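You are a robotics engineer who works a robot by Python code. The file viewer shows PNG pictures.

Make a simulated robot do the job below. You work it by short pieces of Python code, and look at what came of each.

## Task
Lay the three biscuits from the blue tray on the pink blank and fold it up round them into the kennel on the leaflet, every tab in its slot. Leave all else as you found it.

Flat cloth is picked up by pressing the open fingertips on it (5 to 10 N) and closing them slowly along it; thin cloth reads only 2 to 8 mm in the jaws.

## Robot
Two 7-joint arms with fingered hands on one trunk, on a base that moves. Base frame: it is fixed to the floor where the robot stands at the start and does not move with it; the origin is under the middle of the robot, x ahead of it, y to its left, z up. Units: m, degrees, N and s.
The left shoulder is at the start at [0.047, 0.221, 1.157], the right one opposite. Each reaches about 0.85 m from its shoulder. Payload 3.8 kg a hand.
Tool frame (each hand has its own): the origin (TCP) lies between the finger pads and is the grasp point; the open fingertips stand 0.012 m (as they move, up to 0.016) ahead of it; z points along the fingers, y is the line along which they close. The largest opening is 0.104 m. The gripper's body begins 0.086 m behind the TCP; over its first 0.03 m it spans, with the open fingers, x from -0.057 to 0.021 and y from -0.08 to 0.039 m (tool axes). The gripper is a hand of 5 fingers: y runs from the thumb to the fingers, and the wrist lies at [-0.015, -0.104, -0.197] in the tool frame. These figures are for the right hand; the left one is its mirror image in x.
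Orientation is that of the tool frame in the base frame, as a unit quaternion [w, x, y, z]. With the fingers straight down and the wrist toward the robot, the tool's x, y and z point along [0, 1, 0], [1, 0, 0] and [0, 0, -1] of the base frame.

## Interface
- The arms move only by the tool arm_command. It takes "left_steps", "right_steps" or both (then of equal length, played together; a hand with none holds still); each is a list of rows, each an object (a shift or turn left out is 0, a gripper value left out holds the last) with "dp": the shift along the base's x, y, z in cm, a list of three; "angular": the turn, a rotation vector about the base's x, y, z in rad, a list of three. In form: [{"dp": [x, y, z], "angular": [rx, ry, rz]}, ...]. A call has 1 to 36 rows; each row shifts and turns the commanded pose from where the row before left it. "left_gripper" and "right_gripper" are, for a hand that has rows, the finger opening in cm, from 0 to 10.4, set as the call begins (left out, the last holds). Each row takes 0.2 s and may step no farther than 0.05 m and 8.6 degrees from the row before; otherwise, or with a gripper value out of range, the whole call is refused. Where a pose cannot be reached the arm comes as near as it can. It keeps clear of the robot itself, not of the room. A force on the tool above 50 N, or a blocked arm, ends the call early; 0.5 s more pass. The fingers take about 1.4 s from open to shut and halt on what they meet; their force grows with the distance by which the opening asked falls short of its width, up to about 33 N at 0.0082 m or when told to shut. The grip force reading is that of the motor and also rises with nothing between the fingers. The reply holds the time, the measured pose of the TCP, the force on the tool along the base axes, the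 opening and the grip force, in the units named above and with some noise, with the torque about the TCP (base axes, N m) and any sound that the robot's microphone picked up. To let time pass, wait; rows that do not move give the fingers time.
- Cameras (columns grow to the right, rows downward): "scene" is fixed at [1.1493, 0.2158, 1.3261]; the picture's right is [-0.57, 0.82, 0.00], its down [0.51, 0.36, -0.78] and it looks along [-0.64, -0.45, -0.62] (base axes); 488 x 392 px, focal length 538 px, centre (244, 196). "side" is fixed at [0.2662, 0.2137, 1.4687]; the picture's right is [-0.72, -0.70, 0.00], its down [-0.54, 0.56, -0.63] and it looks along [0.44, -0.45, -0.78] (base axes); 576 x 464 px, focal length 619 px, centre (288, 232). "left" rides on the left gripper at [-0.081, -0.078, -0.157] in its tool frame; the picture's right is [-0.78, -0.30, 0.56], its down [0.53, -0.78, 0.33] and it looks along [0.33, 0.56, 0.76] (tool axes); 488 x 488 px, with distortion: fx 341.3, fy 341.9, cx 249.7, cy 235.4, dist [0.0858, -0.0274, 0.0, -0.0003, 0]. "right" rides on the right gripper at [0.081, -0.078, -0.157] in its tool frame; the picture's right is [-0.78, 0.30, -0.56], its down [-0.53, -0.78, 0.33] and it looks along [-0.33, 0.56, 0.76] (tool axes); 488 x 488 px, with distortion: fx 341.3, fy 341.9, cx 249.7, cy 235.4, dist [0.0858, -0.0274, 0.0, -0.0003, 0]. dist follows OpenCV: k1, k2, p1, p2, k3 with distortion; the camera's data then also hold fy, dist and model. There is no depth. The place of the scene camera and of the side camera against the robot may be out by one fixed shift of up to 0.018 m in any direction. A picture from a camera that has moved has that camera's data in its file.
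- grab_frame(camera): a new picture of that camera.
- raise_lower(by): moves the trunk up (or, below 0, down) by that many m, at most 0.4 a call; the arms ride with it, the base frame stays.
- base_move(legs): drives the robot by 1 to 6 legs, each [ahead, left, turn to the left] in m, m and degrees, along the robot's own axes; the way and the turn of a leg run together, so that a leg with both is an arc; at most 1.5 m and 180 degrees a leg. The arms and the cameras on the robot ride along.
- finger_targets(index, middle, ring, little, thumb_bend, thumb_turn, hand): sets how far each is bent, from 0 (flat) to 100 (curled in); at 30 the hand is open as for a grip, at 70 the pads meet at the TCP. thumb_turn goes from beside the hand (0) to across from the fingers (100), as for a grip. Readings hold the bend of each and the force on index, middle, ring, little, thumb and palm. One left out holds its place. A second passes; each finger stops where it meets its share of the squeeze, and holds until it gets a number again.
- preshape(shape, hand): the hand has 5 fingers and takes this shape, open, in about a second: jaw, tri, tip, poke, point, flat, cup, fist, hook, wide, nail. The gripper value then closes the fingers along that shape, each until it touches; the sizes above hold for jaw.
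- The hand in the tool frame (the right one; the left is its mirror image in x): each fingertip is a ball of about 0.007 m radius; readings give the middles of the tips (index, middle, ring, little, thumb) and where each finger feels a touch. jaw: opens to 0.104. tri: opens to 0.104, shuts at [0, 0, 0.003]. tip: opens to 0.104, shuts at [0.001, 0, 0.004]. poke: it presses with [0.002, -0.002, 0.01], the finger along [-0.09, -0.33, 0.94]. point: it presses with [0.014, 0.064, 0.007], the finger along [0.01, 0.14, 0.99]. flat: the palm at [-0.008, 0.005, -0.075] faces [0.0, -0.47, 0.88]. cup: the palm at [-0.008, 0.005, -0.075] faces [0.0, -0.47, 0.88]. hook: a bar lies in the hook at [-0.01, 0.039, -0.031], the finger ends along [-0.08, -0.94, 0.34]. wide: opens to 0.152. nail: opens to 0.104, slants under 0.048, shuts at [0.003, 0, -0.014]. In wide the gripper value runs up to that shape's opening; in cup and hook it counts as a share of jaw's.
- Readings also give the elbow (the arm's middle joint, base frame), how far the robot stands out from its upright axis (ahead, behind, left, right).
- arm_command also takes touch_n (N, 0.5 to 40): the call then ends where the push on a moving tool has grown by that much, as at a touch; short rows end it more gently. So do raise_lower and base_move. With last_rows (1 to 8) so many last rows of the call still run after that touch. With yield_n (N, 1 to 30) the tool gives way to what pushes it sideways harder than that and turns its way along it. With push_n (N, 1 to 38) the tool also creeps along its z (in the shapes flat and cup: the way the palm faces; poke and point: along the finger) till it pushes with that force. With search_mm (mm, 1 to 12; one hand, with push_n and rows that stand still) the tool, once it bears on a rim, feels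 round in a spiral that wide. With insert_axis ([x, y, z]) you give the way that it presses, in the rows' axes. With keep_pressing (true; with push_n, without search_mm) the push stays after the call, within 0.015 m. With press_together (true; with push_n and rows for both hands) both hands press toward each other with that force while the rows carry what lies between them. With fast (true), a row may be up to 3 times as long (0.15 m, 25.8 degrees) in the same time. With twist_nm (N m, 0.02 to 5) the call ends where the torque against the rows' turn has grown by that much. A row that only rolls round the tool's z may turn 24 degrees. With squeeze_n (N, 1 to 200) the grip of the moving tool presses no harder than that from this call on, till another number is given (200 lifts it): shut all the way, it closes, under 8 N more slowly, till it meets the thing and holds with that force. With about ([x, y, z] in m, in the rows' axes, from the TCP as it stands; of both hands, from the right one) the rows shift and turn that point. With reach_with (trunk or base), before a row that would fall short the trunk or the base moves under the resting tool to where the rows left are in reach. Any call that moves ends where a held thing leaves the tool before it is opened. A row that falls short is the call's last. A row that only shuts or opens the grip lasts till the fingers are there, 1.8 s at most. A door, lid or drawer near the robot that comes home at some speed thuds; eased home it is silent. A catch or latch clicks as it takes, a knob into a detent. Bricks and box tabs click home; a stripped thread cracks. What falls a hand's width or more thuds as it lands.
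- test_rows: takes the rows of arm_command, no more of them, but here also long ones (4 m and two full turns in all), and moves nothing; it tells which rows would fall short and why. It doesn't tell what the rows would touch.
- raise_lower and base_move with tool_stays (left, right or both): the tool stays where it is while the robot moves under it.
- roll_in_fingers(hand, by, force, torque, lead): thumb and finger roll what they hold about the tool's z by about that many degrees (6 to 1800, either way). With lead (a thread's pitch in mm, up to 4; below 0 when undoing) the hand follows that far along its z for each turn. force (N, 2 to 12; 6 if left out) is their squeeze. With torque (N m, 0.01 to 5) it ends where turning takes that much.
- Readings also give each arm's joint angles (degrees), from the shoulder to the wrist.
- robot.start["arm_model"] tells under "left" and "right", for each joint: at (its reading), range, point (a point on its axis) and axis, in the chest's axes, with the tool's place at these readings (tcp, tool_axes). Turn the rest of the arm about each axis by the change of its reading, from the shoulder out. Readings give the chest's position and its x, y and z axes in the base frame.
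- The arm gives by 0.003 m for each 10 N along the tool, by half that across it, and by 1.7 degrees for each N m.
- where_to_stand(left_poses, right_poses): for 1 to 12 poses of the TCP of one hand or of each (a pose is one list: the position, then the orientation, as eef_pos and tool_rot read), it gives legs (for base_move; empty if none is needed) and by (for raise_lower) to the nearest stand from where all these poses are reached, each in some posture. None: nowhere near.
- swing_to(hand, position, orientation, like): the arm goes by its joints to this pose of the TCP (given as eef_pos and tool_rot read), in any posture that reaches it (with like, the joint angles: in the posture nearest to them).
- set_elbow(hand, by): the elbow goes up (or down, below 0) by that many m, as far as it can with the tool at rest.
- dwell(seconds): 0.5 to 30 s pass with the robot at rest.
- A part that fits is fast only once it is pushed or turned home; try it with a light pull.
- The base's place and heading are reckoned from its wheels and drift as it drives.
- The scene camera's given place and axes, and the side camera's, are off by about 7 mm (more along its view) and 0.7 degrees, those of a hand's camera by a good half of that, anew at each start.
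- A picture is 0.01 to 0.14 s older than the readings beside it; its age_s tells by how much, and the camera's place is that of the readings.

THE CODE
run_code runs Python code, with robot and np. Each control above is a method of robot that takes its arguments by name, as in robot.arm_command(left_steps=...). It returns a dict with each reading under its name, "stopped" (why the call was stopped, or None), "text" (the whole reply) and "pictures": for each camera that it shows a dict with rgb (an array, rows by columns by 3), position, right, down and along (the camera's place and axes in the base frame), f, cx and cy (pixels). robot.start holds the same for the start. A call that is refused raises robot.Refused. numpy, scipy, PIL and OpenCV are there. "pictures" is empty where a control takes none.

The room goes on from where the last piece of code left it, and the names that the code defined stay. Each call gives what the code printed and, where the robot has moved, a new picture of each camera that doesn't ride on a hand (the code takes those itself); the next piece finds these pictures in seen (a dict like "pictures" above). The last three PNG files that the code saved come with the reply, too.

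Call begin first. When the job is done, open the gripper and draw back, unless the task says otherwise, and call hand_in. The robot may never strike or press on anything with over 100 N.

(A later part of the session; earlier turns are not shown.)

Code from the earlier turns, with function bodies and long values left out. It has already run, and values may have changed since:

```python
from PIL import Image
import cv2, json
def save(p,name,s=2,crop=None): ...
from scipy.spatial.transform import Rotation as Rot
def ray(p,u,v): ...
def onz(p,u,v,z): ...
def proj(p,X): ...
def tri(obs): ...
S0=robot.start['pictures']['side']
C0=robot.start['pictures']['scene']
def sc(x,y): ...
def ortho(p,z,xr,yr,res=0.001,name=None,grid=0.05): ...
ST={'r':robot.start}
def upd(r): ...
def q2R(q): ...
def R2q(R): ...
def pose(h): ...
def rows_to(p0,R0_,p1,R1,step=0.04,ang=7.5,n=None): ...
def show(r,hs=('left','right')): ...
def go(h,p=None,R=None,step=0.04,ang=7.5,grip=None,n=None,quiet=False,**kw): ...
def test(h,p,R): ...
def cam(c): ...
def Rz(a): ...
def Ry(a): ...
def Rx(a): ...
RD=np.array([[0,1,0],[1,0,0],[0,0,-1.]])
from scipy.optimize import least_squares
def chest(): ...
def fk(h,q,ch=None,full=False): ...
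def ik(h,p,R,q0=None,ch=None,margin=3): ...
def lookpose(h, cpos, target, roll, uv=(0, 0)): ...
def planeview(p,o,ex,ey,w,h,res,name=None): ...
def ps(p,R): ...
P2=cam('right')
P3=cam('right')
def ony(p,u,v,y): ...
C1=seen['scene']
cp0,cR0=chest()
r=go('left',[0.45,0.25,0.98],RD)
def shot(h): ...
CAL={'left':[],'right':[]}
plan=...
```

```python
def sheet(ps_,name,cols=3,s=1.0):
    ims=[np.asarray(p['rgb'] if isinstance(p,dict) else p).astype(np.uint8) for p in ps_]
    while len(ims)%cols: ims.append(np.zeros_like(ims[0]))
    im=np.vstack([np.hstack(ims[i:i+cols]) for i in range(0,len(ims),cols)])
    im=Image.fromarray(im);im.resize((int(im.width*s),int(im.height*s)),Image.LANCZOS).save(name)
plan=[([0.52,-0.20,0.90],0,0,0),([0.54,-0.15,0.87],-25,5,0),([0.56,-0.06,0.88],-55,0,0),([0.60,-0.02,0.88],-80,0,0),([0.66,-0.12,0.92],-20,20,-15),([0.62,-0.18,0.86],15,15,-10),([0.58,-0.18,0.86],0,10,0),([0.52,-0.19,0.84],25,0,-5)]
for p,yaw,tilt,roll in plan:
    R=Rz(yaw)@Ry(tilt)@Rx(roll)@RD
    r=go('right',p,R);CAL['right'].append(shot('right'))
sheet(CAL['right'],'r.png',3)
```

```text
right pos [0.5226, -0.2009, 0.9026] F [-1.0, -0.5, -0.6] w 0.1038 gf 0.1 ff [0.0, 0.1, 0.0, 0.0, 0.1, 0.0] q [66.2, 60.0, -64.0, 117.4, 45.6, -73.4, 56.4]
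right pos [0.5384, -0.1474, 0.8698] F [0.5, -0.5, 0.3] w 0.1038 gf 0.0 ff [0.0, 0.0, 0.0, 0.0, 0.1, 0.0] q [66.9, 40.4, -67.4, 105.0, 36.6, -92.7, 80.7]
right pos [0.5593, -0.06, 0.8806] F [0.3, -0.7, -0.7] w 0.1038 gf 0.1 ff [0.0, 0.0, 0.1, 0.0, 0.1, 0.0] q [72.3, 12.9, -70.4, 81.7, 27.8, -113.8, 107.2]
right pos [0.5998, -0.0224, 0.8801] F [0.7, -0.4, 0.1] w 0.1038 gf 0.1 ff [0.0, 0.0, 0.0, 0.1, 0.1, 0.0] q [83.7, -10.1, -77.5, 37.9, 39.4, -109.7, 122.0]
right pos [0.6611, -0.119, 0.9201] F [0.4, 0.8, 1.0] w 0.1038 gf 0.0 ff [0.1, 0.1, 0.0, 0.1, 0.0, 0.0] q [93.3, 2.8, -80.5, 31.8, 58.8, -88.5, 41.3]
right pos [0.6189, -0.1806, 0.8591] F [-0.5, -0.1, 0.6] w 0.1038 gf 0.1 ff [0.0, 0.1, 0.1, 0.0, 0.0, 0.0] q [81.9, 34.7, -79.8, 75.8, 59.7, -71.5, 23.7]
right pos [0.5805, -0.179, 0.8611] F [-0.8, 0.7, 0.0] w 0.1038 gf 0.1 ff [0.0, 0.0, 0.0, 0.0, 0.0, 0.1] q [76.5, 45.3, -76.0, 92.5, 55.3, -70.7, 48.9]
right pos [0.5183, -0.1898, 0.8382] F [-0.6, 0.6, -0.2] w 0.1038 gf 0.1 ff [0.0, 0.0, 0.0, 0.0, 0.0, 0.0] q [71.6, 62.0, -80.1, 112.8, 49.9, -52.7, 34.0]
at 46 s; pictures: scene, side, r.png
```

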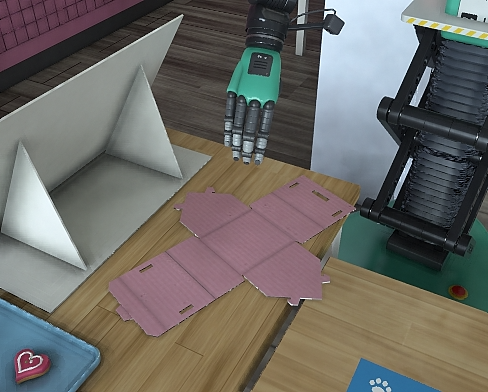

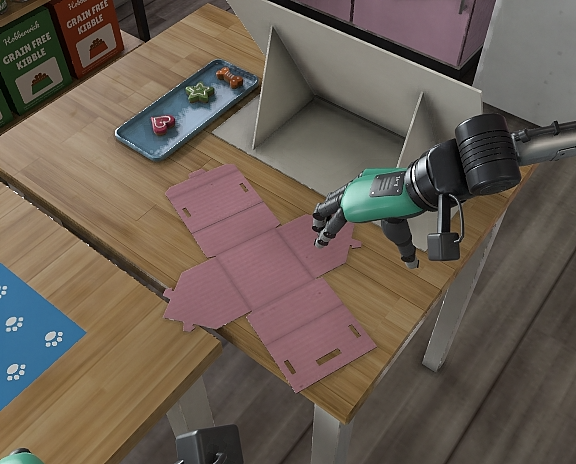

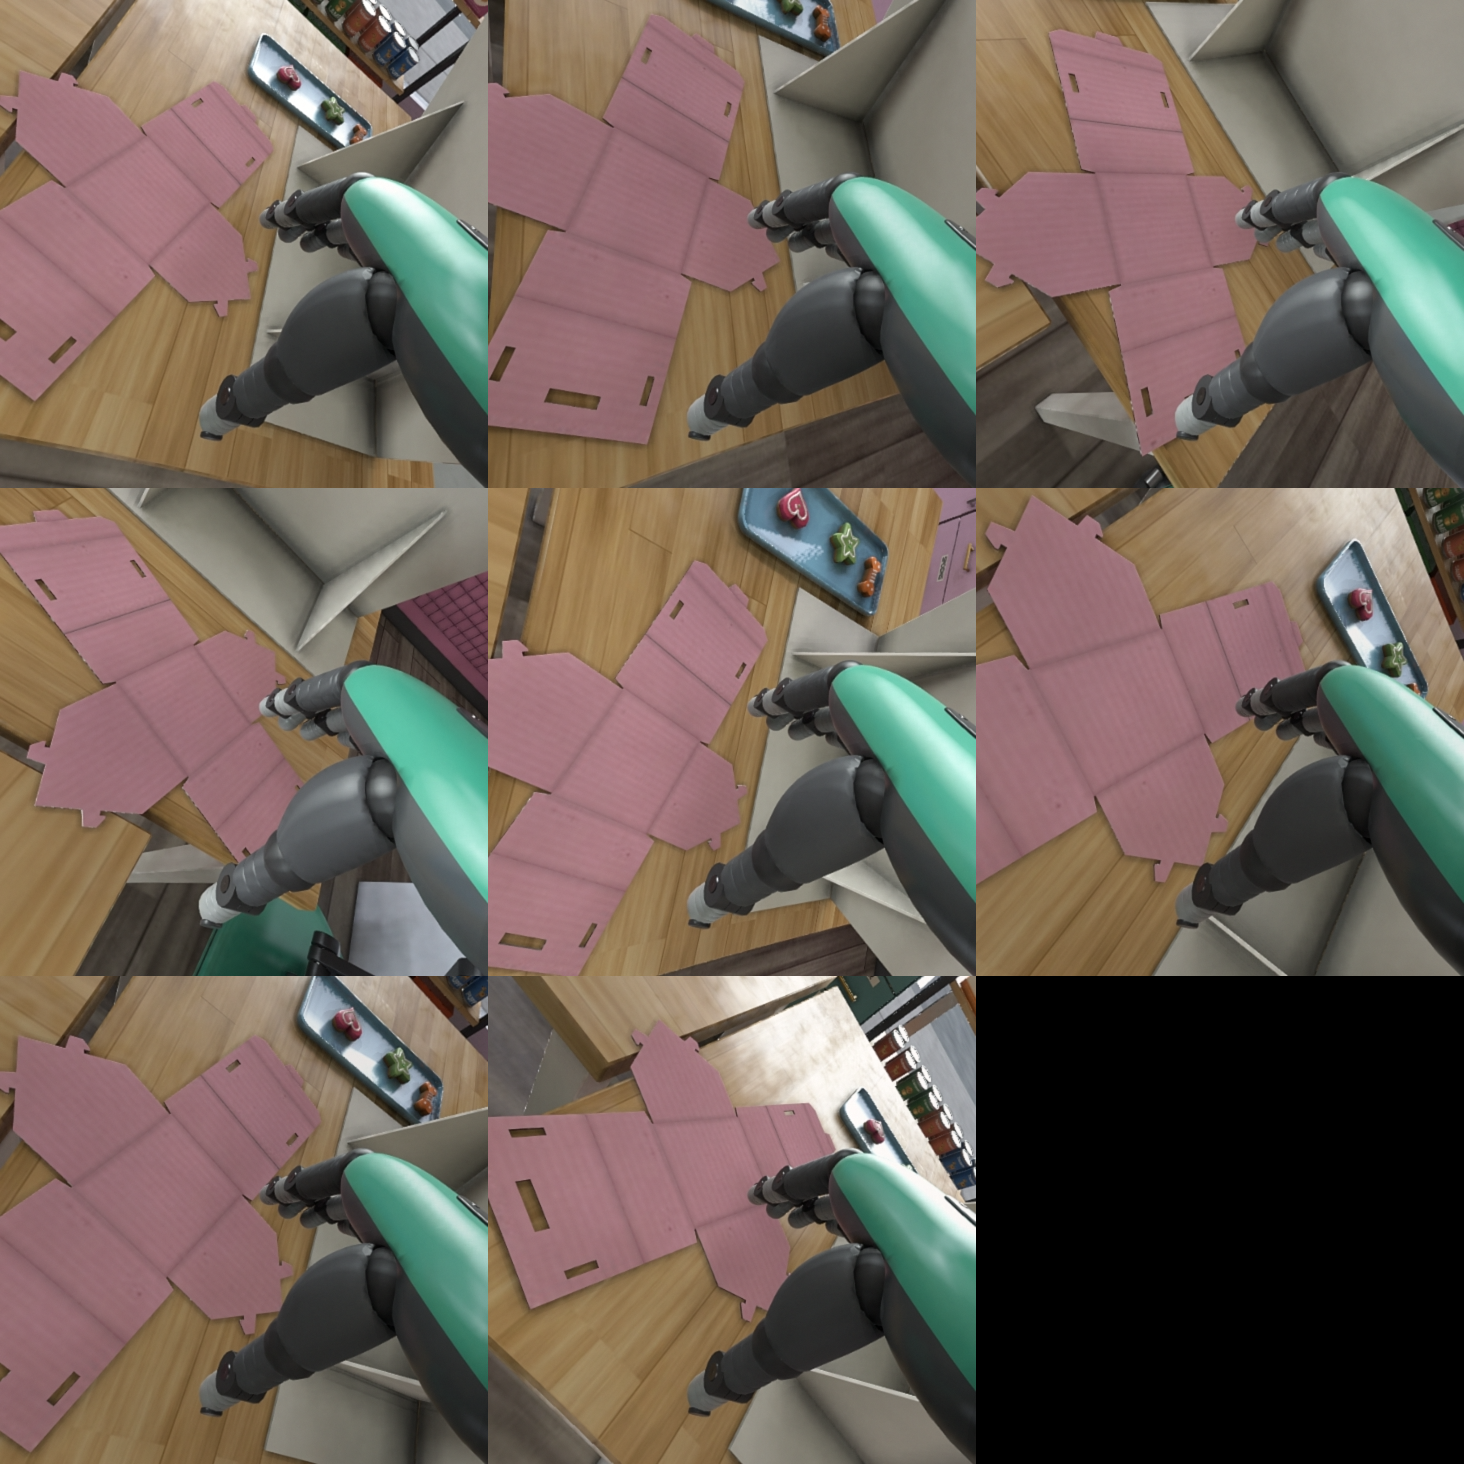

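```python
r=go('right',[0.42,-0.27,0.93],RD)
planL=[([0.52,0.02,0.92],0,0,0),([0.56,-0.03,0.88],-20,0,0),([0.62,-0.03,0.88],0,10,5),([0.60,-0.08,0.88],25,10,0),([0.60,0.0,0.86],-50,0,0),([0.66,0.04,0.88],-75,-10,0),([0.52,-0.04,0.85],-20,-5,-10)]
for p,yaw,tilt,roll in planL:
    R=Rz(yaw)@Ry(tilt)@Rx(roll)@RD
    q,e1,e2=ik('left',np.array(p),R)
    if e1>0.003: print('skip',p);continue
    r=go('left',p,R);CAL['left'].append(shot('left'))
sheet(CAL['left'],'l.png',3)
```

```text
right pos [0.4242, -0.2721, 0.9316] F [0.2, 1.0, -0.2] w 0.1038 gf 0.3 ff [0.1, 0.0, 0.0, 0.0, 0.0, 0.0] q [73.3, 89.6, -71.4, 138.0, 55.4, -63.1, 56.6]
left pos [0.5187, 0.0213, 0.9234] F [-0.7, 0.3, -0.1] w 0.1034 gf 0.1 ff [0.0, 0.0, 0.1, 0.1, 0.0, 0.0] q [78.3, 29.9, -75.6, 108.1, 40.1, -88.5, 72.3]
left pos [0.5602, -0.0299, 0.8799] F [-0.3, -0.2, 0.5] w 0.1034 gf 0.1 ff [0.0, 0.0, 0.0, 0.0, 0.0, 0.0] q [77.4, 23.1, -78.9, 92.1, 43.7, -68.8, 51.1]
left pos [0.6188, -0.0295, 0.8785] F [0.5, 0.3, 0.7] w 0.1034 gf 0.1 ff [0.0, 0.0, 0.1, 0.0, 0.1, 0.1] q [82.6, 4.4, -77.3, 59.9, 46.9, -79.7, 53.4]
left pos [0.6025, -0.08, 0.8807] F [-0.8, -0.2, -0.2] w 0.1034 gf 0.0 ff [0.1, 0.0, 0.0, 0.0, 0.0, 0.0] q [85.7, -5.6, -82.6, 52.0, 48.7, -85.8, 82.8]
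left pos [0.6, 0.001, 0.8608] F [0.2, 0.4, 0.2] w 0.1034 gf 0.0 ff [0.0, 0.1, 0.0, 0.0, 0.0, 0.0] q [80.2, 26.2, -81.5, 77.3, 74.1, -50.0, 0.7]
left pos [0.6615, 0.0384, 0.8797] F [-0.3, 0.6, -0.3] w 0.1034 gf 0.0 ff [0.1, 0.1, 0.0, 0.0, 0.0, 0.0] q [79.0, 14.6, -65.0, 39.5, 104.8, -63.5, -64.9]
left pos [0.5182, -0.0408, 0.8479] F [-0.1, 0.4, 0.6] w 0.1034 gf 0.0 ff [0.0, 0.0, 0.1, 0.0, 0.1, 0.0] q [71.4, 31.3, -81.9, 103.6, 36.2, -57.7, 63.3]
at 62 s; pictures: scene, side, l.png
```

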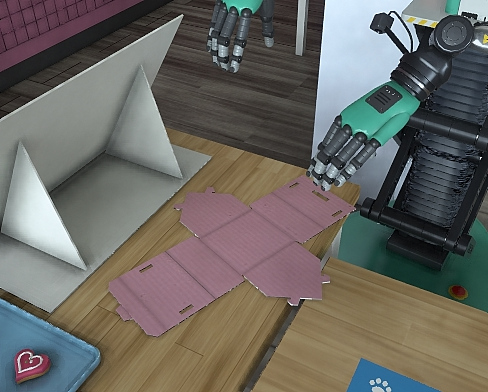

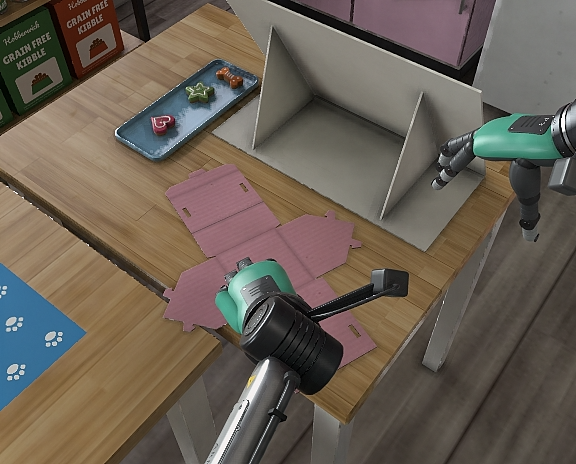

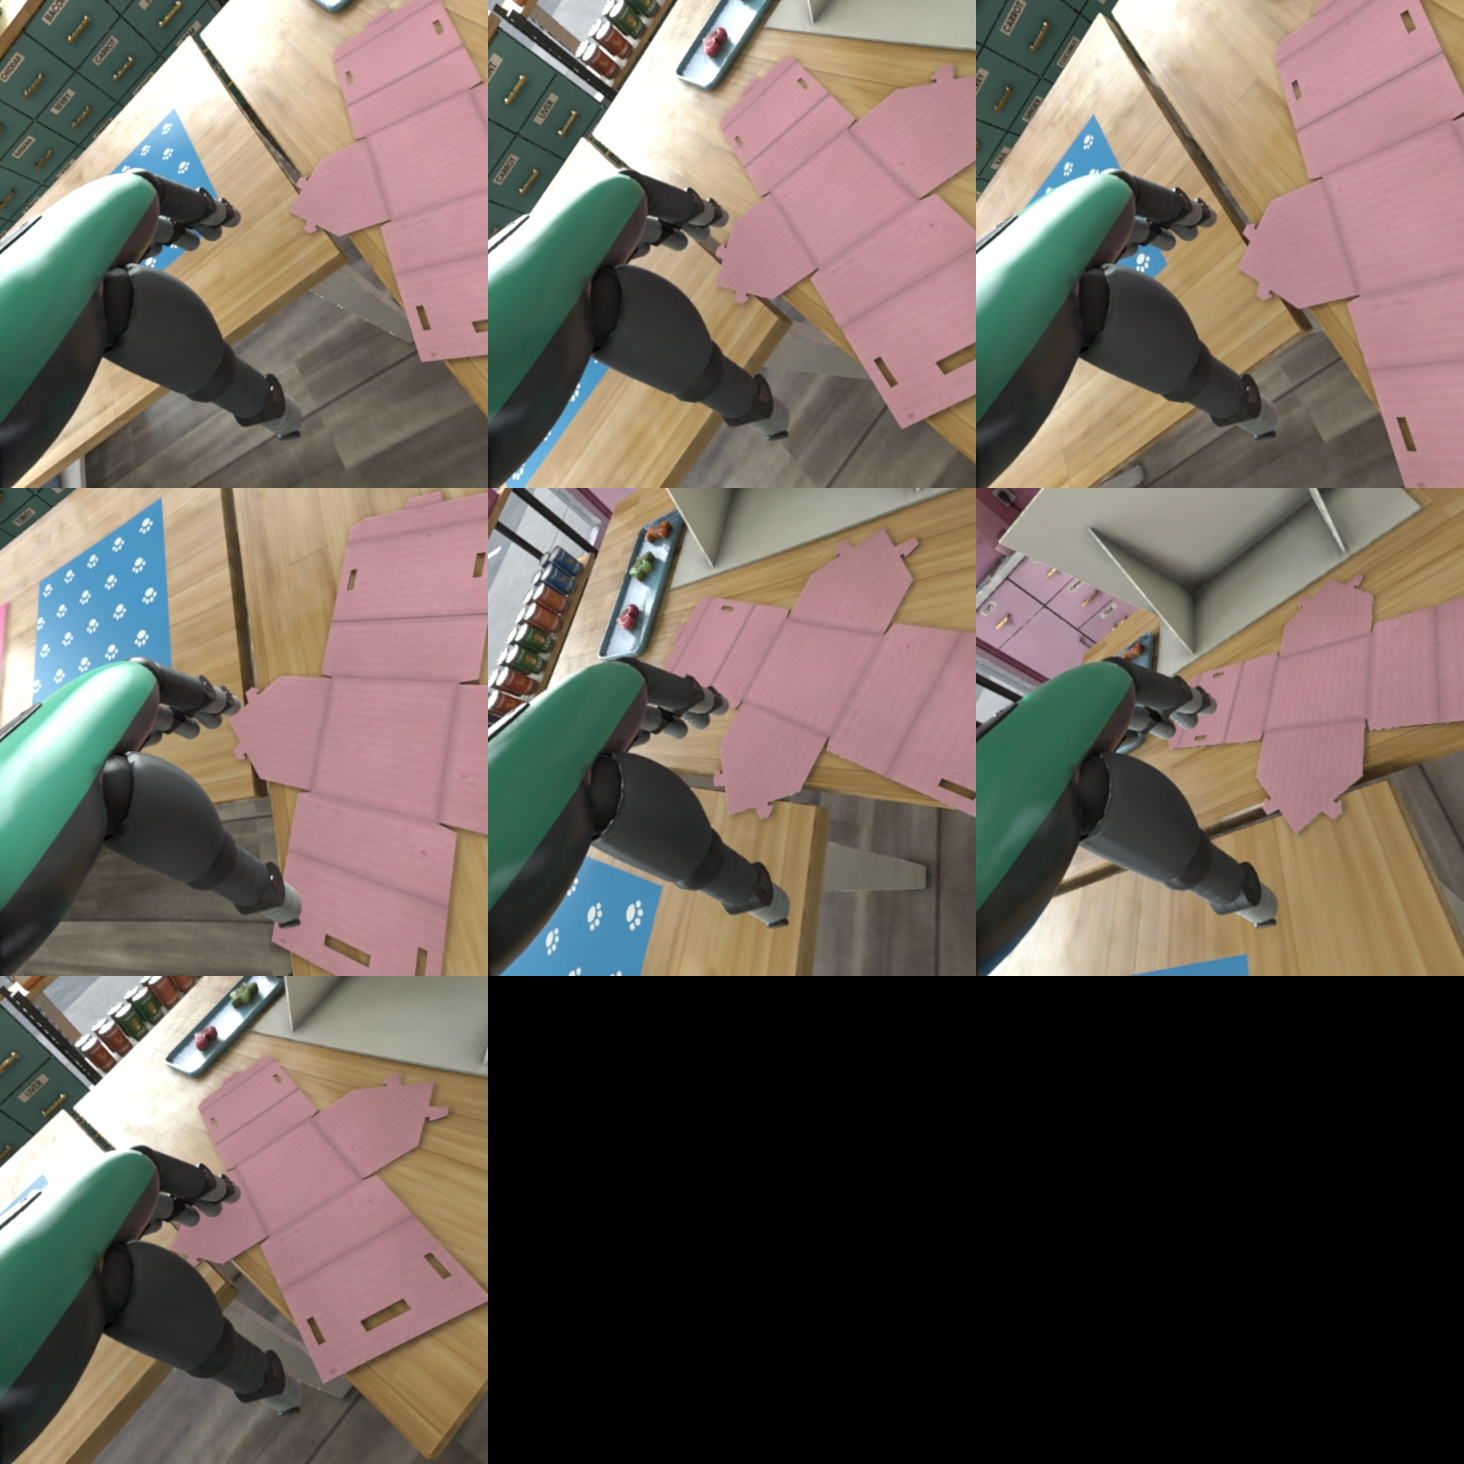

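```python
r=go('left',[0.46,0.20,0.95],RD,quiet=True)
XR=(0.42,0.88);YR=(-0.31,0.04)
a=ortho(CAL['right'][1],0.752,XR,YR,0.0004,None,0.02);b=ortho(CAL['right'][0],0.752,XR,YR,0.0004,None,0.02)
Image.fromarray(np.hstack([b,a])).save('o1.png')
```

```text
at 64 s; pictures: scene, side, o1.png
```

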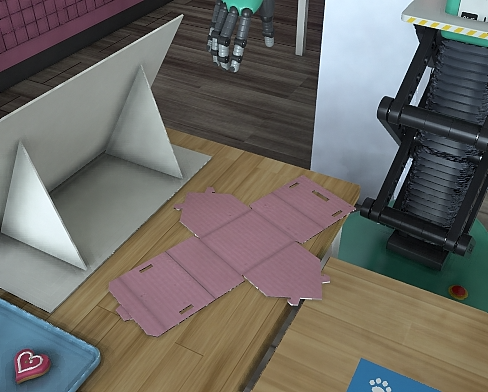

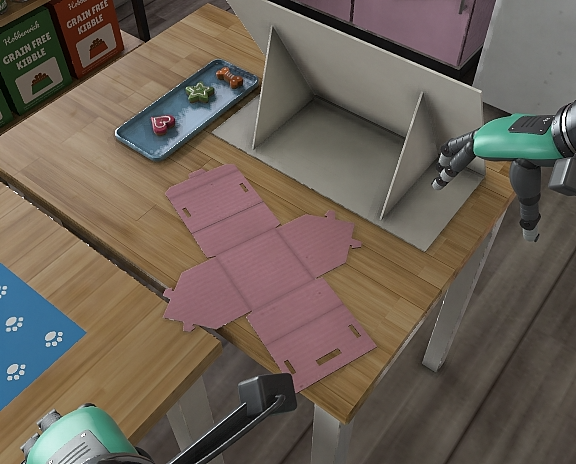

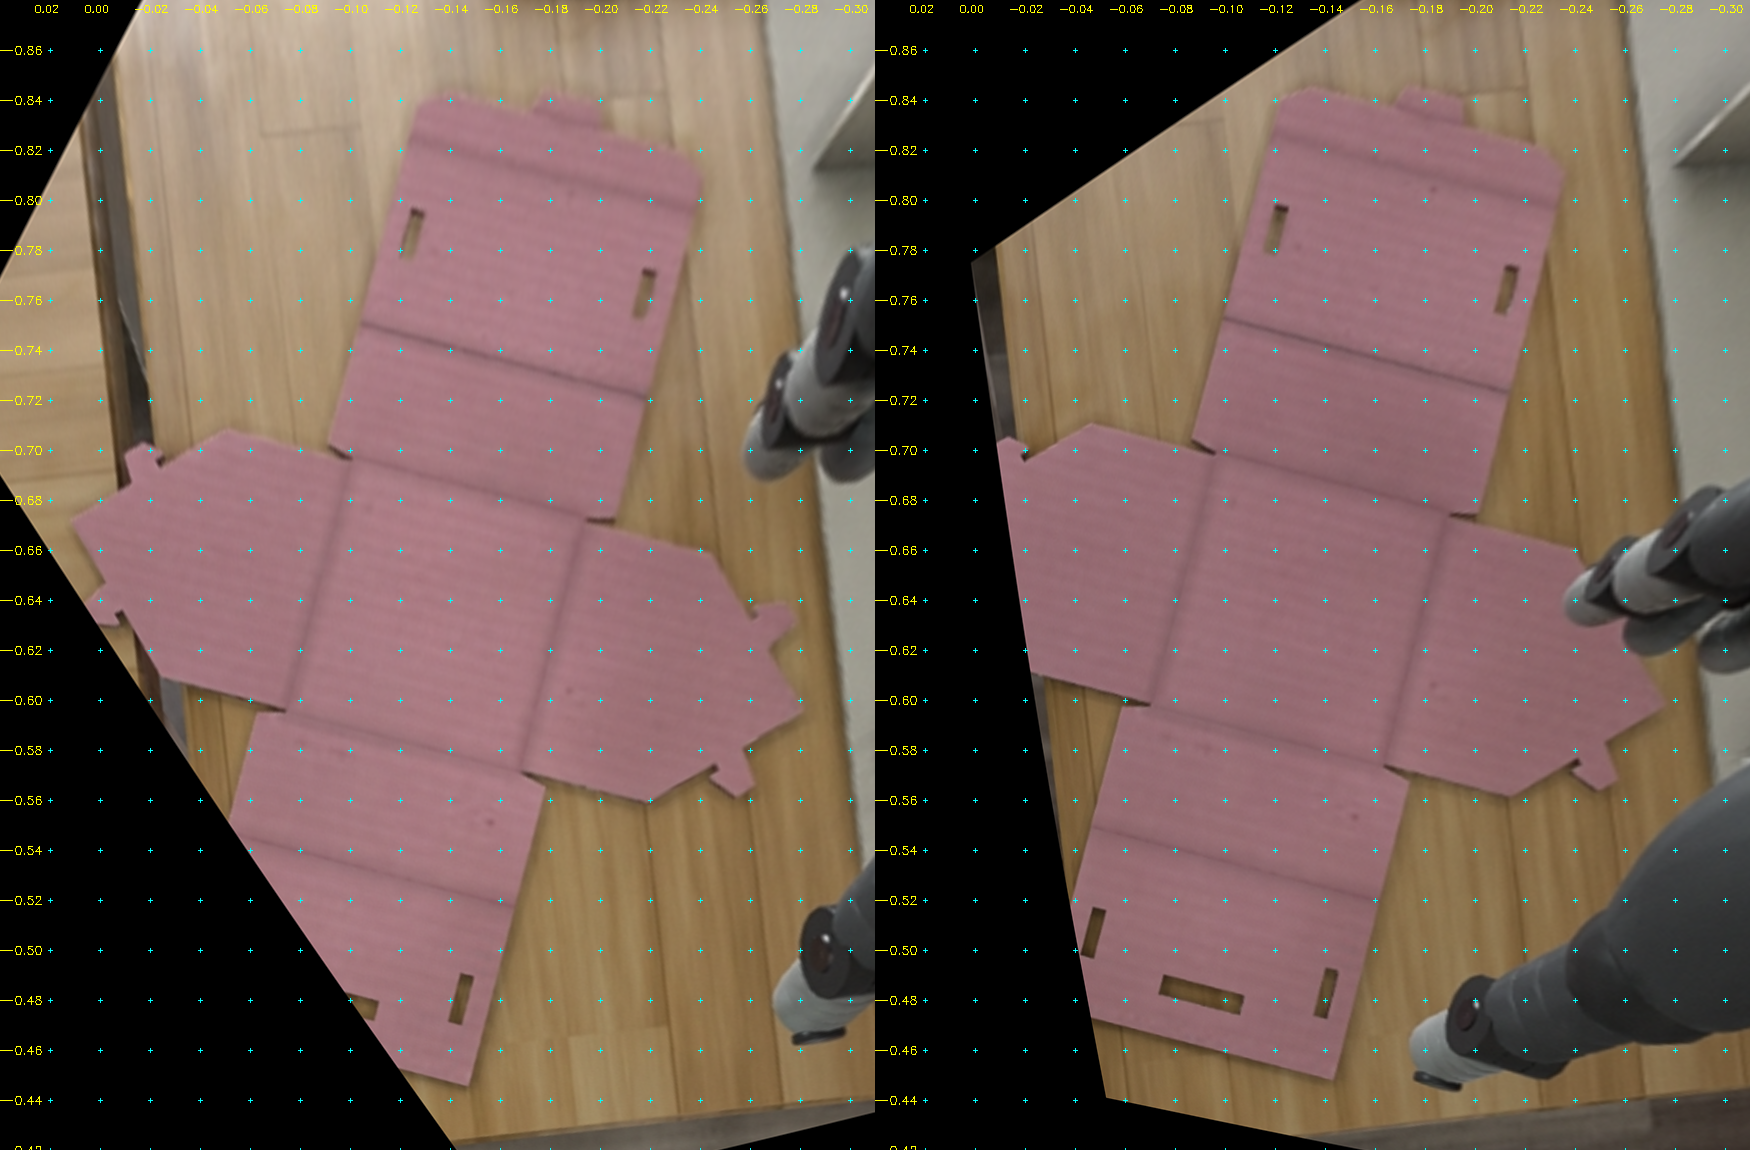

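```python
def o2w(c,r): return np.array([XR[1]-r*0.0004,YR[1]-c*0.0004,0.752])
KP={ # name:(ref index in CAL right, col,row)
'slotFL':(1,1276-875,229),'slotFR':(1,1507-875,290),'slotNR':(1,1326-875,993),'slotNL':(1,1093-875,933),'slotN':(1,1201-875,994),
'cNR':(1,1334-875,1080),'fNR':(1,1386-875,767),'fNL':(1,1149-875,704),'fFL':(1,1214-875,453),'fFR':(1,1452-875,515),
'apexR':(0,803,712),'apexL':(0,71,522),'tabRN':(0,735,778),'tabRF':(0,775,622),'tabLF':(0,143,460),'shLF':(0,227,430),'shRN':(0,650,803),'shRF':(0,714,554),
'cFL':(1,1290-875,103),'cFR':(1,1552-875,160),'tabF':(1,1431-875,102)}
def patch(p,X,half,res=0.0004):
    n=int(half/res);g=np.arange(n,-n-1,-1)*res
    A,B=np.meshgrid(g,g,indexing='ij');Pw=np.stack([X[0]+A,X[1]+B,np.full_like(A,X[2])],-1)
    uv=proj(p,Pw).astype(np.float32)
    im=np.asarray(p['rgb']).astype(np.float32)
    f=(im[...,2]-im[...,1])/(im.sum(-1)+30)*3
    g_=np.clip((f+0.16)/0.2,0,1)*np.clip((im[...,0]-im[...,1])/(im.sum(-1)+30)*3/0.15,0,1)
    ok=(uv.min()>2) and uv[...,0].max()<im.shape[1]-3 and uv[...,1].max()<im.shape[0]-3
    return cv2.remap(g_.astype(np.float32),uv[...,0],uv[...,1],cv2.INTER_LINEAR,borderMode=cv2.BORDER_REPLICATE),ok
def match(T,p,X,search=0.012,res=0.0004,half=0.013):
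    I,_=patch(p,X,half+search,res)
    m=cv2.matchTemplate(I,T,cv2.TM_CCOEFF_NORMED);_,mx,_,loc=cv2.minMaxLoc(m)
    c,r=loc
    if not(0<c<m.shape[1]-1 and 0<r<m.shape[0]-1): return None,0
    dc=0.5*(m[r,c-1]-m[r,c+1])/(m[r,c-1]-2*m[r,c]+m[r,c+1]);dr=0.5*(m[r-1,c]-m[r+1,c])/(m[r-1,c]-2*m[r,c]+m[r+1,c])
    Y=X+np.array([-(r+dr-(m.shape[0]-1)/2)*res,-(c+dc-(m.shape[1]-1)/2)*res,0])
    if not patch(p,Y,half*0.6)[1]: return None,0
    return Y,mx
views=[(h,p) for h in('right','left') for p in CAL[h]]
names=list(KP);OBS=[];X0=[];TPL={}
for k,nm in enumerate(names):
    ri,c,r_=KP[nm];X=o2w(c,r_);X0.append(X);T,_=patch(CAL['right'][ri],X,0.013 if nm not in('slotN','tabF') else 0.02);TPL[nm]=T
    for vi,(h,p) in enumerate(views):
        Y,s=match(T,p,X,half=0.013 if nm not in('slotN','tabF') else 0.02)
        if Y is not None and s>0.85: OBS.append((vi,k,proj(p,Y)))
X0=np.array(X0);print(len(OBS))
def corr(p,he,dv=np.zeros(6)):
    q=dict(p);Rc=np.stack([p['right'],p['down'],p['along']],1)
    q['position']=np.array(p['position'])+Rc@he[:3]+dv[:3]
    Rn=Rot.from_rotvec(dv[3:]).as_matrix()@Rc@Rot.from_rotvec(he[3:]).as_matrix()
    q['right'],q['down'],q['along']=Rn.T
    return q
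nv=len(views);nk=len(names)
ov=np.array([o_[0] for o_ in OBS]);ok_=np.array([o_[1] for o_ in OBS]);ouv=np.array([o_[2] for o_ in OBS])
def resid(x):
    he={'right':x[:6],'left':x[6:12]};dv=x[12:12+6*nv].reshape(nv,6);X=X0+x[12+6*nv:].reshape(nk,3)
    out=np.zeros((len(OBS),2))
    for vi,(h,p) in enumerate(views):
        m=ov==vi
        if m.any(): out[m]=proj(corr(p,he[h],dv[vi]),X[ok_[m]])-ouv[m]
    return np.r_[out.ravel()/0.5,(x[:12]/np.tile([.005]*3+[.008]*3,2)),(dv/np.array([.0003]*3+[.0012]*3)).ravel()]
s=least_squares(resid,np.zeros(12+6*nv+3*nk),loss='soft_l1',x_scale=0.001,max_nfev=25)
x=s.x;HE={'right':x[:6],'left':x[6:12]};print(HE)
e=resid(x)[:2*len(OBS)]*0.5;print('rms',e.std(),np.median(abs(e)))
XK=X0+x[12+6*nv:].reshape(nk,3)
for nm,X,k in zip(names,XK,range(nk)): print(nm,X,(ok_==k).sum())
print(x[12:12+6*nv].reshape(nv,6).std(0))
```

```text
204
{'right': array([-0.0034, -0.0021, -0.003 ,  0.002 ,  0.0027,  0.0073]), 'left': array([ 0.0042, -0.0002, -0.0011,  0.0022, -0.0021, -0.0085])}
rms 0.49481701227647357 0.09802211888778345
slotFL [ 0.8051 -0.1213  0.7404] 14
slotFR [ 0.7794 -0.2187  0.7401] 12
slotNR [ 0.4837 -0.1401  0.7403] 6
slotNL [ 0.5092 -0.0431  0.741 ] 6
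slotN [ 0.4837 -0.0877  0.7405] 5
cNR [ 0.4474 -0.1431  0.7406] 3
fNR [ 0.5783 -0.166   0.7403] 13
fNL [ 0.6052 -0.0667  0.7406] 15
fFL [ 0.7107 -0.0947  0.7404] 15
fFR [ 0.6843 -0.1948  0.74  ] 13
apexR [ 0.6031 -0.283   0.7405] 7
apexL [0.6851 0.0229 0.7397] 7
tabRN [ 0.5757 -0.255   0.7401] 7
tabRF [ 0.6412 -0.2723  0.7399] 7
tabLF [ 0.7102 -0.0079  0.7407] 9
shLF [ 0.7223 -0.0432  0.7411] 12
shRN [ 0.5654 -0.2195  0.74  ] 8
shRF [ 0.6697 -0.2465  0.7406] 9
cFL [ 0.8577 -0.1274  0.741 ] 14
cFR [ 0.8341 -0.238   0.7405] 10
tabF [ 0.8588 -0.1869  0.7404] 12
[0.0002 0.0001 0.0002 0.0006 0.0007 0.0005]
at 64 s; pictures: none, as the robot has not moved
```

```python
DV=x[12:12+6*nv].reshape(nv,6)
CV=[corr(p,HE[h],DV[i]) for i,(h,p) in enumerate(views)]
def shot(h,settle=True):
    if settle: upd(robot.dwell(seconds=0.5))
    p=corr(cam(h),HE[h]);p['tcp'],p['R']=pose(h);return p
K=dict(zip(names,XK))
c0=(K['fNR']+K['fNL']+K['fFL']+K['fFR'])/4
u=(K['slotFL']+K['slotFR']-K['slotNL']-K['slotNR']);th=np.degrees(np.arctan2(u[1],u[0]));print(c0,th)
def bview(p,c,th,ur,vr,res,z=None):
    Rb=Rz(th);c=np.array(c,float)
    if z is not None:c[2]=z
    return planeview(p,c+Rb@[ur[1],vr[1],0],-Rb[:,1],-Rb[:,0],vr[1]-vr[0],ur[1]-ur[0],res)
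def gridit(im,ur,vr,res,g=0.01,lab=2):
    im=np.ascontiguousarray(im)
    for i in range(int(np.ceil(ur[0]/g)),int(ur[1]/g)+1):
        rr=int(round((ur[1]-i*g)/res))
        if i%lab==0: cv2.putText(im,'%d'%round(i*g*1000),(2,rr+4),0,0.4,(255,255,0),1)
        for j in range(int(np.ceil(vr[0]/g)),int(vr[1]/g)+1):
            cc=int(round((vr[1]-j*g)/res));cv2.drawMarker(im,(cc,rr),(0,255,255),cv2.MARKER_CROSS,5 if (i%5 or j%5) else 11,1)
    for j in range(int(np.ceil(vr[0]/g)),int(vr[1]/g)+1):
        if j%lab==0: cv2.putText(im,'%d'%round(j*g*1000),(int((vr[1]-j*g)/res)-12,12),0,0.4,(255,255,0),1)
    return im
ur=(-0.2,0.24);vr=(-0.18,0.18);res=0.0003
st=np.array([bview(p,c0,th,ur,vr,res) for p in CV]).astype(np.float32)
st[(st.sum(-1)<10)]=np.nan
med=np.nan_to_num(np.nanmedian(st,0)).astype(np.uint8)
BL=med.copy()
Image.fromarray(gridit(med,ur,vr,res)).save('o1.png')
for nm in names: print(nm,(Rz(th).T@(K[nm]-c0)*1000).round(1))
```

```text
[ 0.6446 -0.1306  0.7403] -14.849527308347326
slotFL [152.8  50.    0.1]
slotFR [152.8 -50.6  -0.2]
slotNR [-153.1  -50.5   -0. ]
slotNL [-153.4   49.8    0.7]
slotN [-166.5    0.2    0.1]
cNR [-187.4  -62.6    0.3]
fNR [-55.  -51.3  -0. ]
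fNL [-54.5  51.6   0.3]
fFL [54.6 51.6  0.1]
fFR [ 54.8 -51.9  -0.4]
apexR [  -1.1 -158.     0.1]
apexL [ -0.2 158.7  -0.7]
tabRN [ -34.7 -138.    -0.2]
tabRF [  33.  -137.9   -0.4]
tabLF [ 31.9 135.4   0.4]
shLF [ 52.7 104.3   0.7]
shRN [ -53.8 -106.2   -0.4]
shRF [  53.9 -105.7    0.3]
cFL [205.2  57.7   0.7]
cFR [210.7 -55.3   0.2]
tabF [221.4   0.4   0.1]
at 64 s; pictures: o1.png
```

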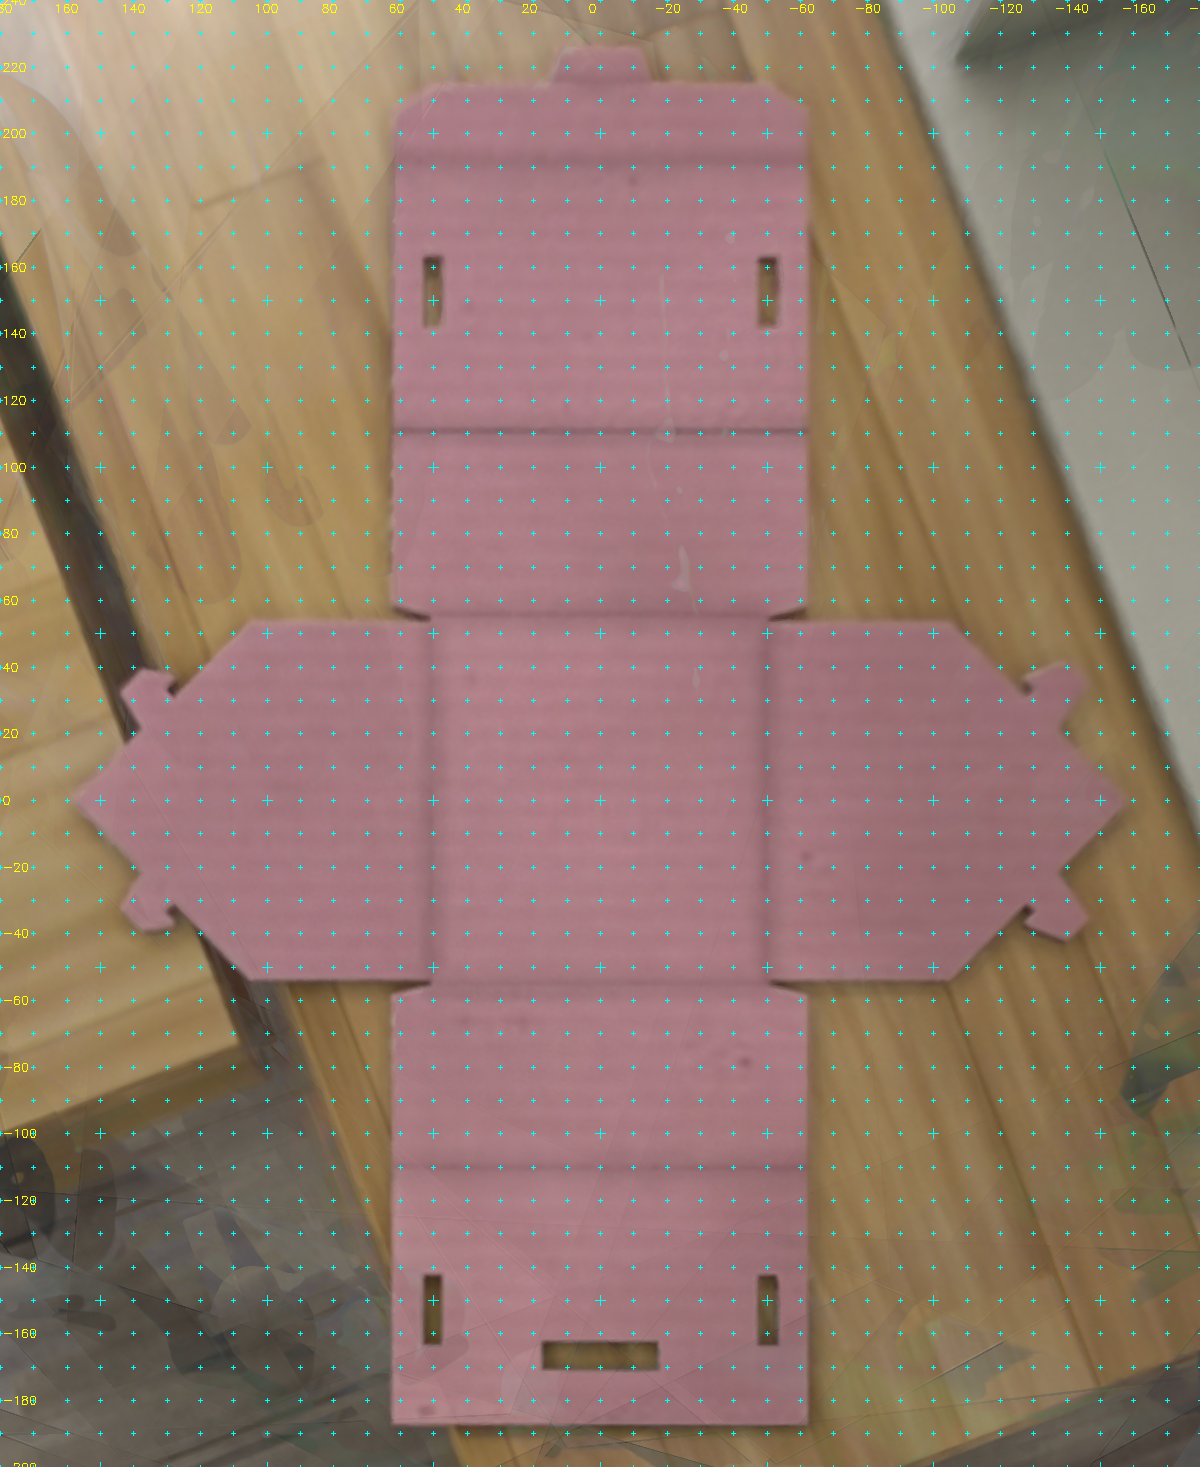

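```python
r=go('right',[0.50,-0.22,0.93],Rz(-15)@RD)
r=go('left',[0.48,0.28,0.93],RD)
r=upd(robot.raise_lower(by=-0.2,tool_stays='both'));show(r);print(r['left_elbow'],r['right_elbow'],r['stands out'],r['chest position'])
r=upd(robot.base_move(legs=[[0,0.26,0]]));show(r);print(r['robot x, y, heading'])
r=upd(robot.base_move(legs=[[0.2,0,0]]));show(r);print(r['robot x, y, heading'],r['left_elbow'],r['right_elbow'])
P=shot('right');save(P,'r.png',2)
```

```text
right pos [0.5007, -0.2205, 0.9287] F [-0.7, 0.8, 0.4] w 0.1038 gf 0.1 ff [0.0, 0.0, 0.0, 0.1, 0.0, 0.0] q [75.5, 63.1, -72.3, 122.5, 45.6, -82.7, 74.2]
left pos [0.481, 0.2803, 0.9303] F [0.6, 0.8, -0.1] w 0.1034 gf 0.0 ff [0.0, 0.1, 0.0, 0.0, 0.0, 0.1] q [73.9, 80.1, -71.4, 125.1, 56.2, -63.2, 51.5]
left pos [0.4802, 0.2807, 0.9302] F [-0.3, 0.1, 0.4] w 0.1034 gf 0.1 ff [0.1, 0.0, 0.1, 0.0, 0.0, 0.0] q [111.2, 78.8, -41.5, 127.4, 88.3, -100.0, 45.2]
right pos [0.5, -0.221, 0.9306] F [-0.1, 0.1, -0.3] w 0.1038 gf 0.0 ff [0.0, 0.0, 0.1, 0.0, 0.1, 0.0] q [117.0, 59.8, -48.7, 126.3, 76.6, -115.3, 69.6]
[0.2131, 0.504, 0.931] [0.302, -0.4635, 0.9427] [0.573, 0.316, 0.576, 0.538] [0.0984, -0.0009, 0.9356]
left pos [0.4811, 0.5344, 0.9306] F [0.0, 1.2, -0.9] w 0.1034 gf 0.1 ff [0.0, 0.1, 0.0, 0.0, 0.0, 0.0] q [111.2, 78.5, -41.7, 127.3, 88.1, -100.5, 45.2]
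right pos [0.4981, 0.0331, 0.9279] F [-0.1, 0.3, 0.7] w 0.1038 gf 0.0 ff [0.2, 0.1, 0.0, 0.0, 0.0, 0.0] q [116.8, 59.8, -48.8, 126.4, 76.5, -115.2, 69.6]
[-0.0013, 0.2552, -0.1]
left pos [0.6796, 0.5321, 0.9305] F [-0.1, 0.2, -0.3] w 0.1034 gf 0.0 ff [0.1, 0.0, 0.0, 0.1, 0.0, 0.0] q [111.2, 78.5, -41.7, 127.3, 88.1, -100.4, 45.2]
right pos [0.697, 0.0315, 0.9288] F [0.1, 0.2, 1.0] w 0.1038 gf 0.0 ff [0.0, 0.0, 0.0, 0.1, 0.0, 0.1] q [116.8, 59.8, -48.8, 126.4, 76.5, -115.1, 69.6]
[0.2006, 0.2488, 0.1] [0.4108, 0.7561, 0.9349] [0.4976, -0.2097, 0.9403]
at 76 s; pictures: scene, side, r.png
```

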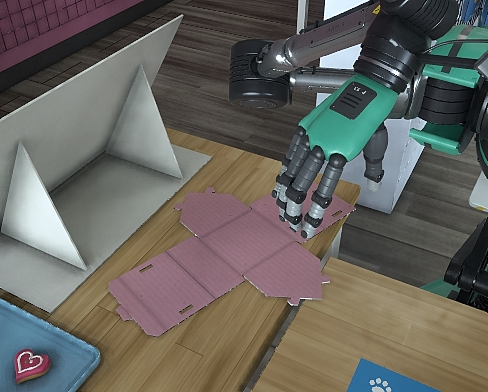

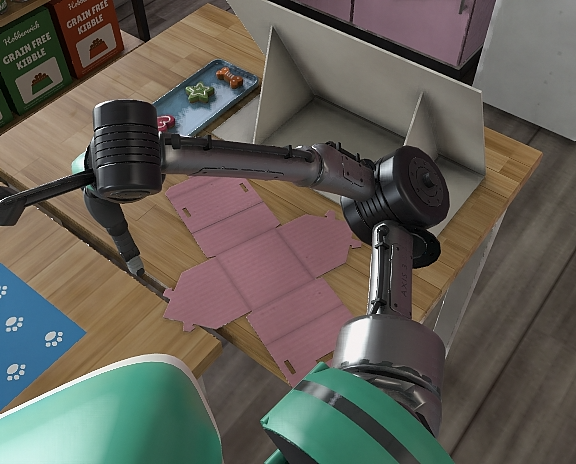

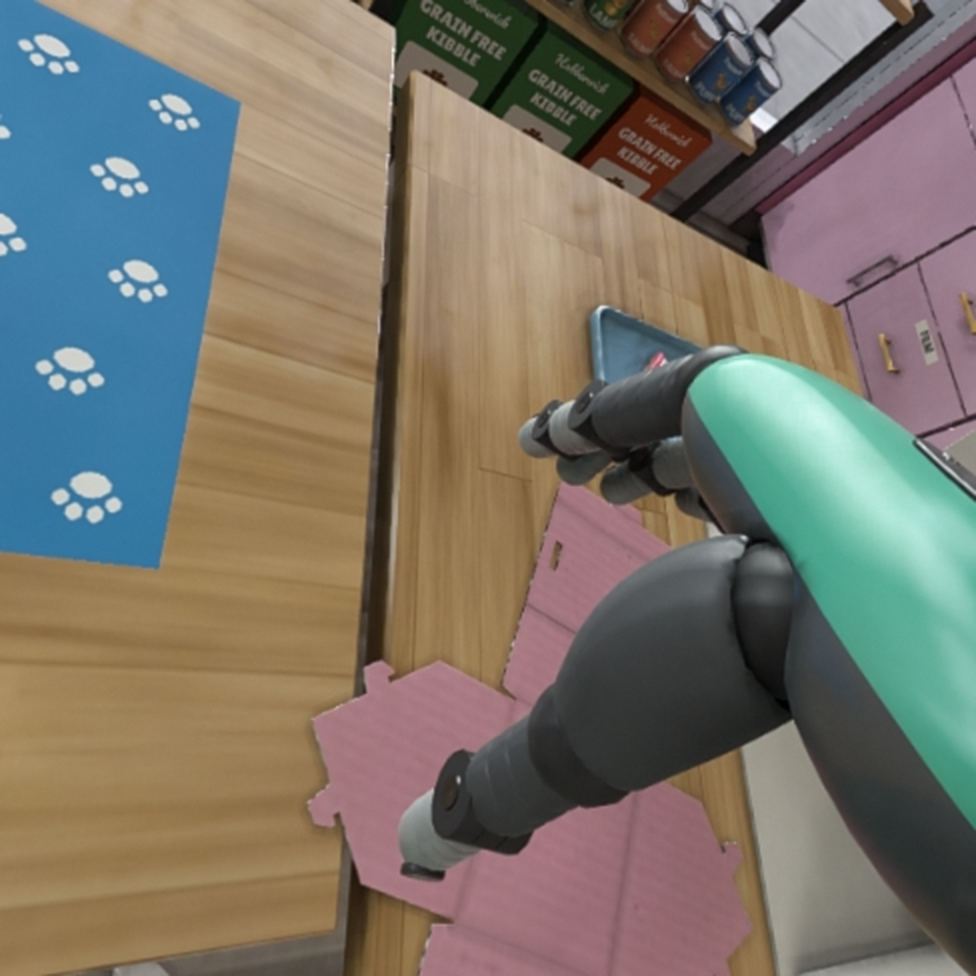

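```python
def armclear(h):
    q=ST['r'][h+'_joint angles'];pts=fk(h,q,None,True)[2];print('elbow',pts[3].round(3),'wrist',pts[5].round(3))
TB=[]
for p,yaw,tilt in (([0.82,-0.12,0.90],-40,0),([0.90,-0.20,0.87],-45,-5),([0.93,-0.25,0.85],-50,-10),([0.97,-0.22,0.86],-65,-10)):
    R=Rz(yaw)@Ry(tilt)@RD
    q,e1,e2=ik('right',np.array(p),R);print(e1,fk('right',q,None,True)[2][3])
    if e1>0.003: continue
    r=go('right',p,R);armclear('right');TB.append(shot('right'))
sheet(TB,'r.png',2,1.5)
```

```text
2.4661033147485863e-07 [ 0.4899 -0.2148  0.9301]
right pos [0.8191, -0.1189, 0.9015] F [1.3, -0.4, 1.0] w 0.1039 gf 0.1 ff [0.1, 0.1, 0.1, 0.0, 0.0, 0.0] q [118.5, 63.0, -63.0, 99.3, 58.8, -105.9, 63.3]
elbow [ 0.486 -0.217  0.939] wrist [ 0.73  -0.063  1.098]
2.569590813158757e-07 [ 0.5087 -0.2012  0.9326]
right pos [0.8993, -0.2033, 0.8698] F [-0.9, -1.6, -0.4] w 0.1039 gf 0.0 ff [0.0, 0.0, 0.0, 0.1, 0.0, 0.1] q [116.2, 58.2, -66.9, 78.8, 48.4, -91.5, 56.3]
elbow [ 0.509 -0.204  0.933] wrist [ 0.804 -0.13   1.058]
1.1539672643144348e-07 [ 0.5192 -0.196   0.9268]
right pos [0.9303, -0.2486, 0.849] F [0.2, -0.7, -0.3] w 0.1039 gf 0.0 ff [0.0, 0.0, 0.0, 0.0, 0.0, 0.1] q [114.1, 55.3, -68.2, 69.5, 41.0, -84.1, 58.1]
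elbow [ 0.521 -0.194  0.925] wrist [ 0.832 -0.155  1.025]
4.467422260933486e-07 [ 0.5821 -0.1217  0.9468]
right pos [0.9718, -0.2207, 0.8611] F [0.3, -0.1, -0.4] w 0.1039 gf 0.0 ff [0.0, 0.0, 0.0, 0.1, 0.1, 0.1] q [119.8, 35.4, -70.7, 44.5, 32.2, -89.4, 65.4]
elbow [ 0.585 -0.116  0.947] wrist [ 0.901 -0.104  1.038]
at 82 s; pictures: scene, side, r.png
```

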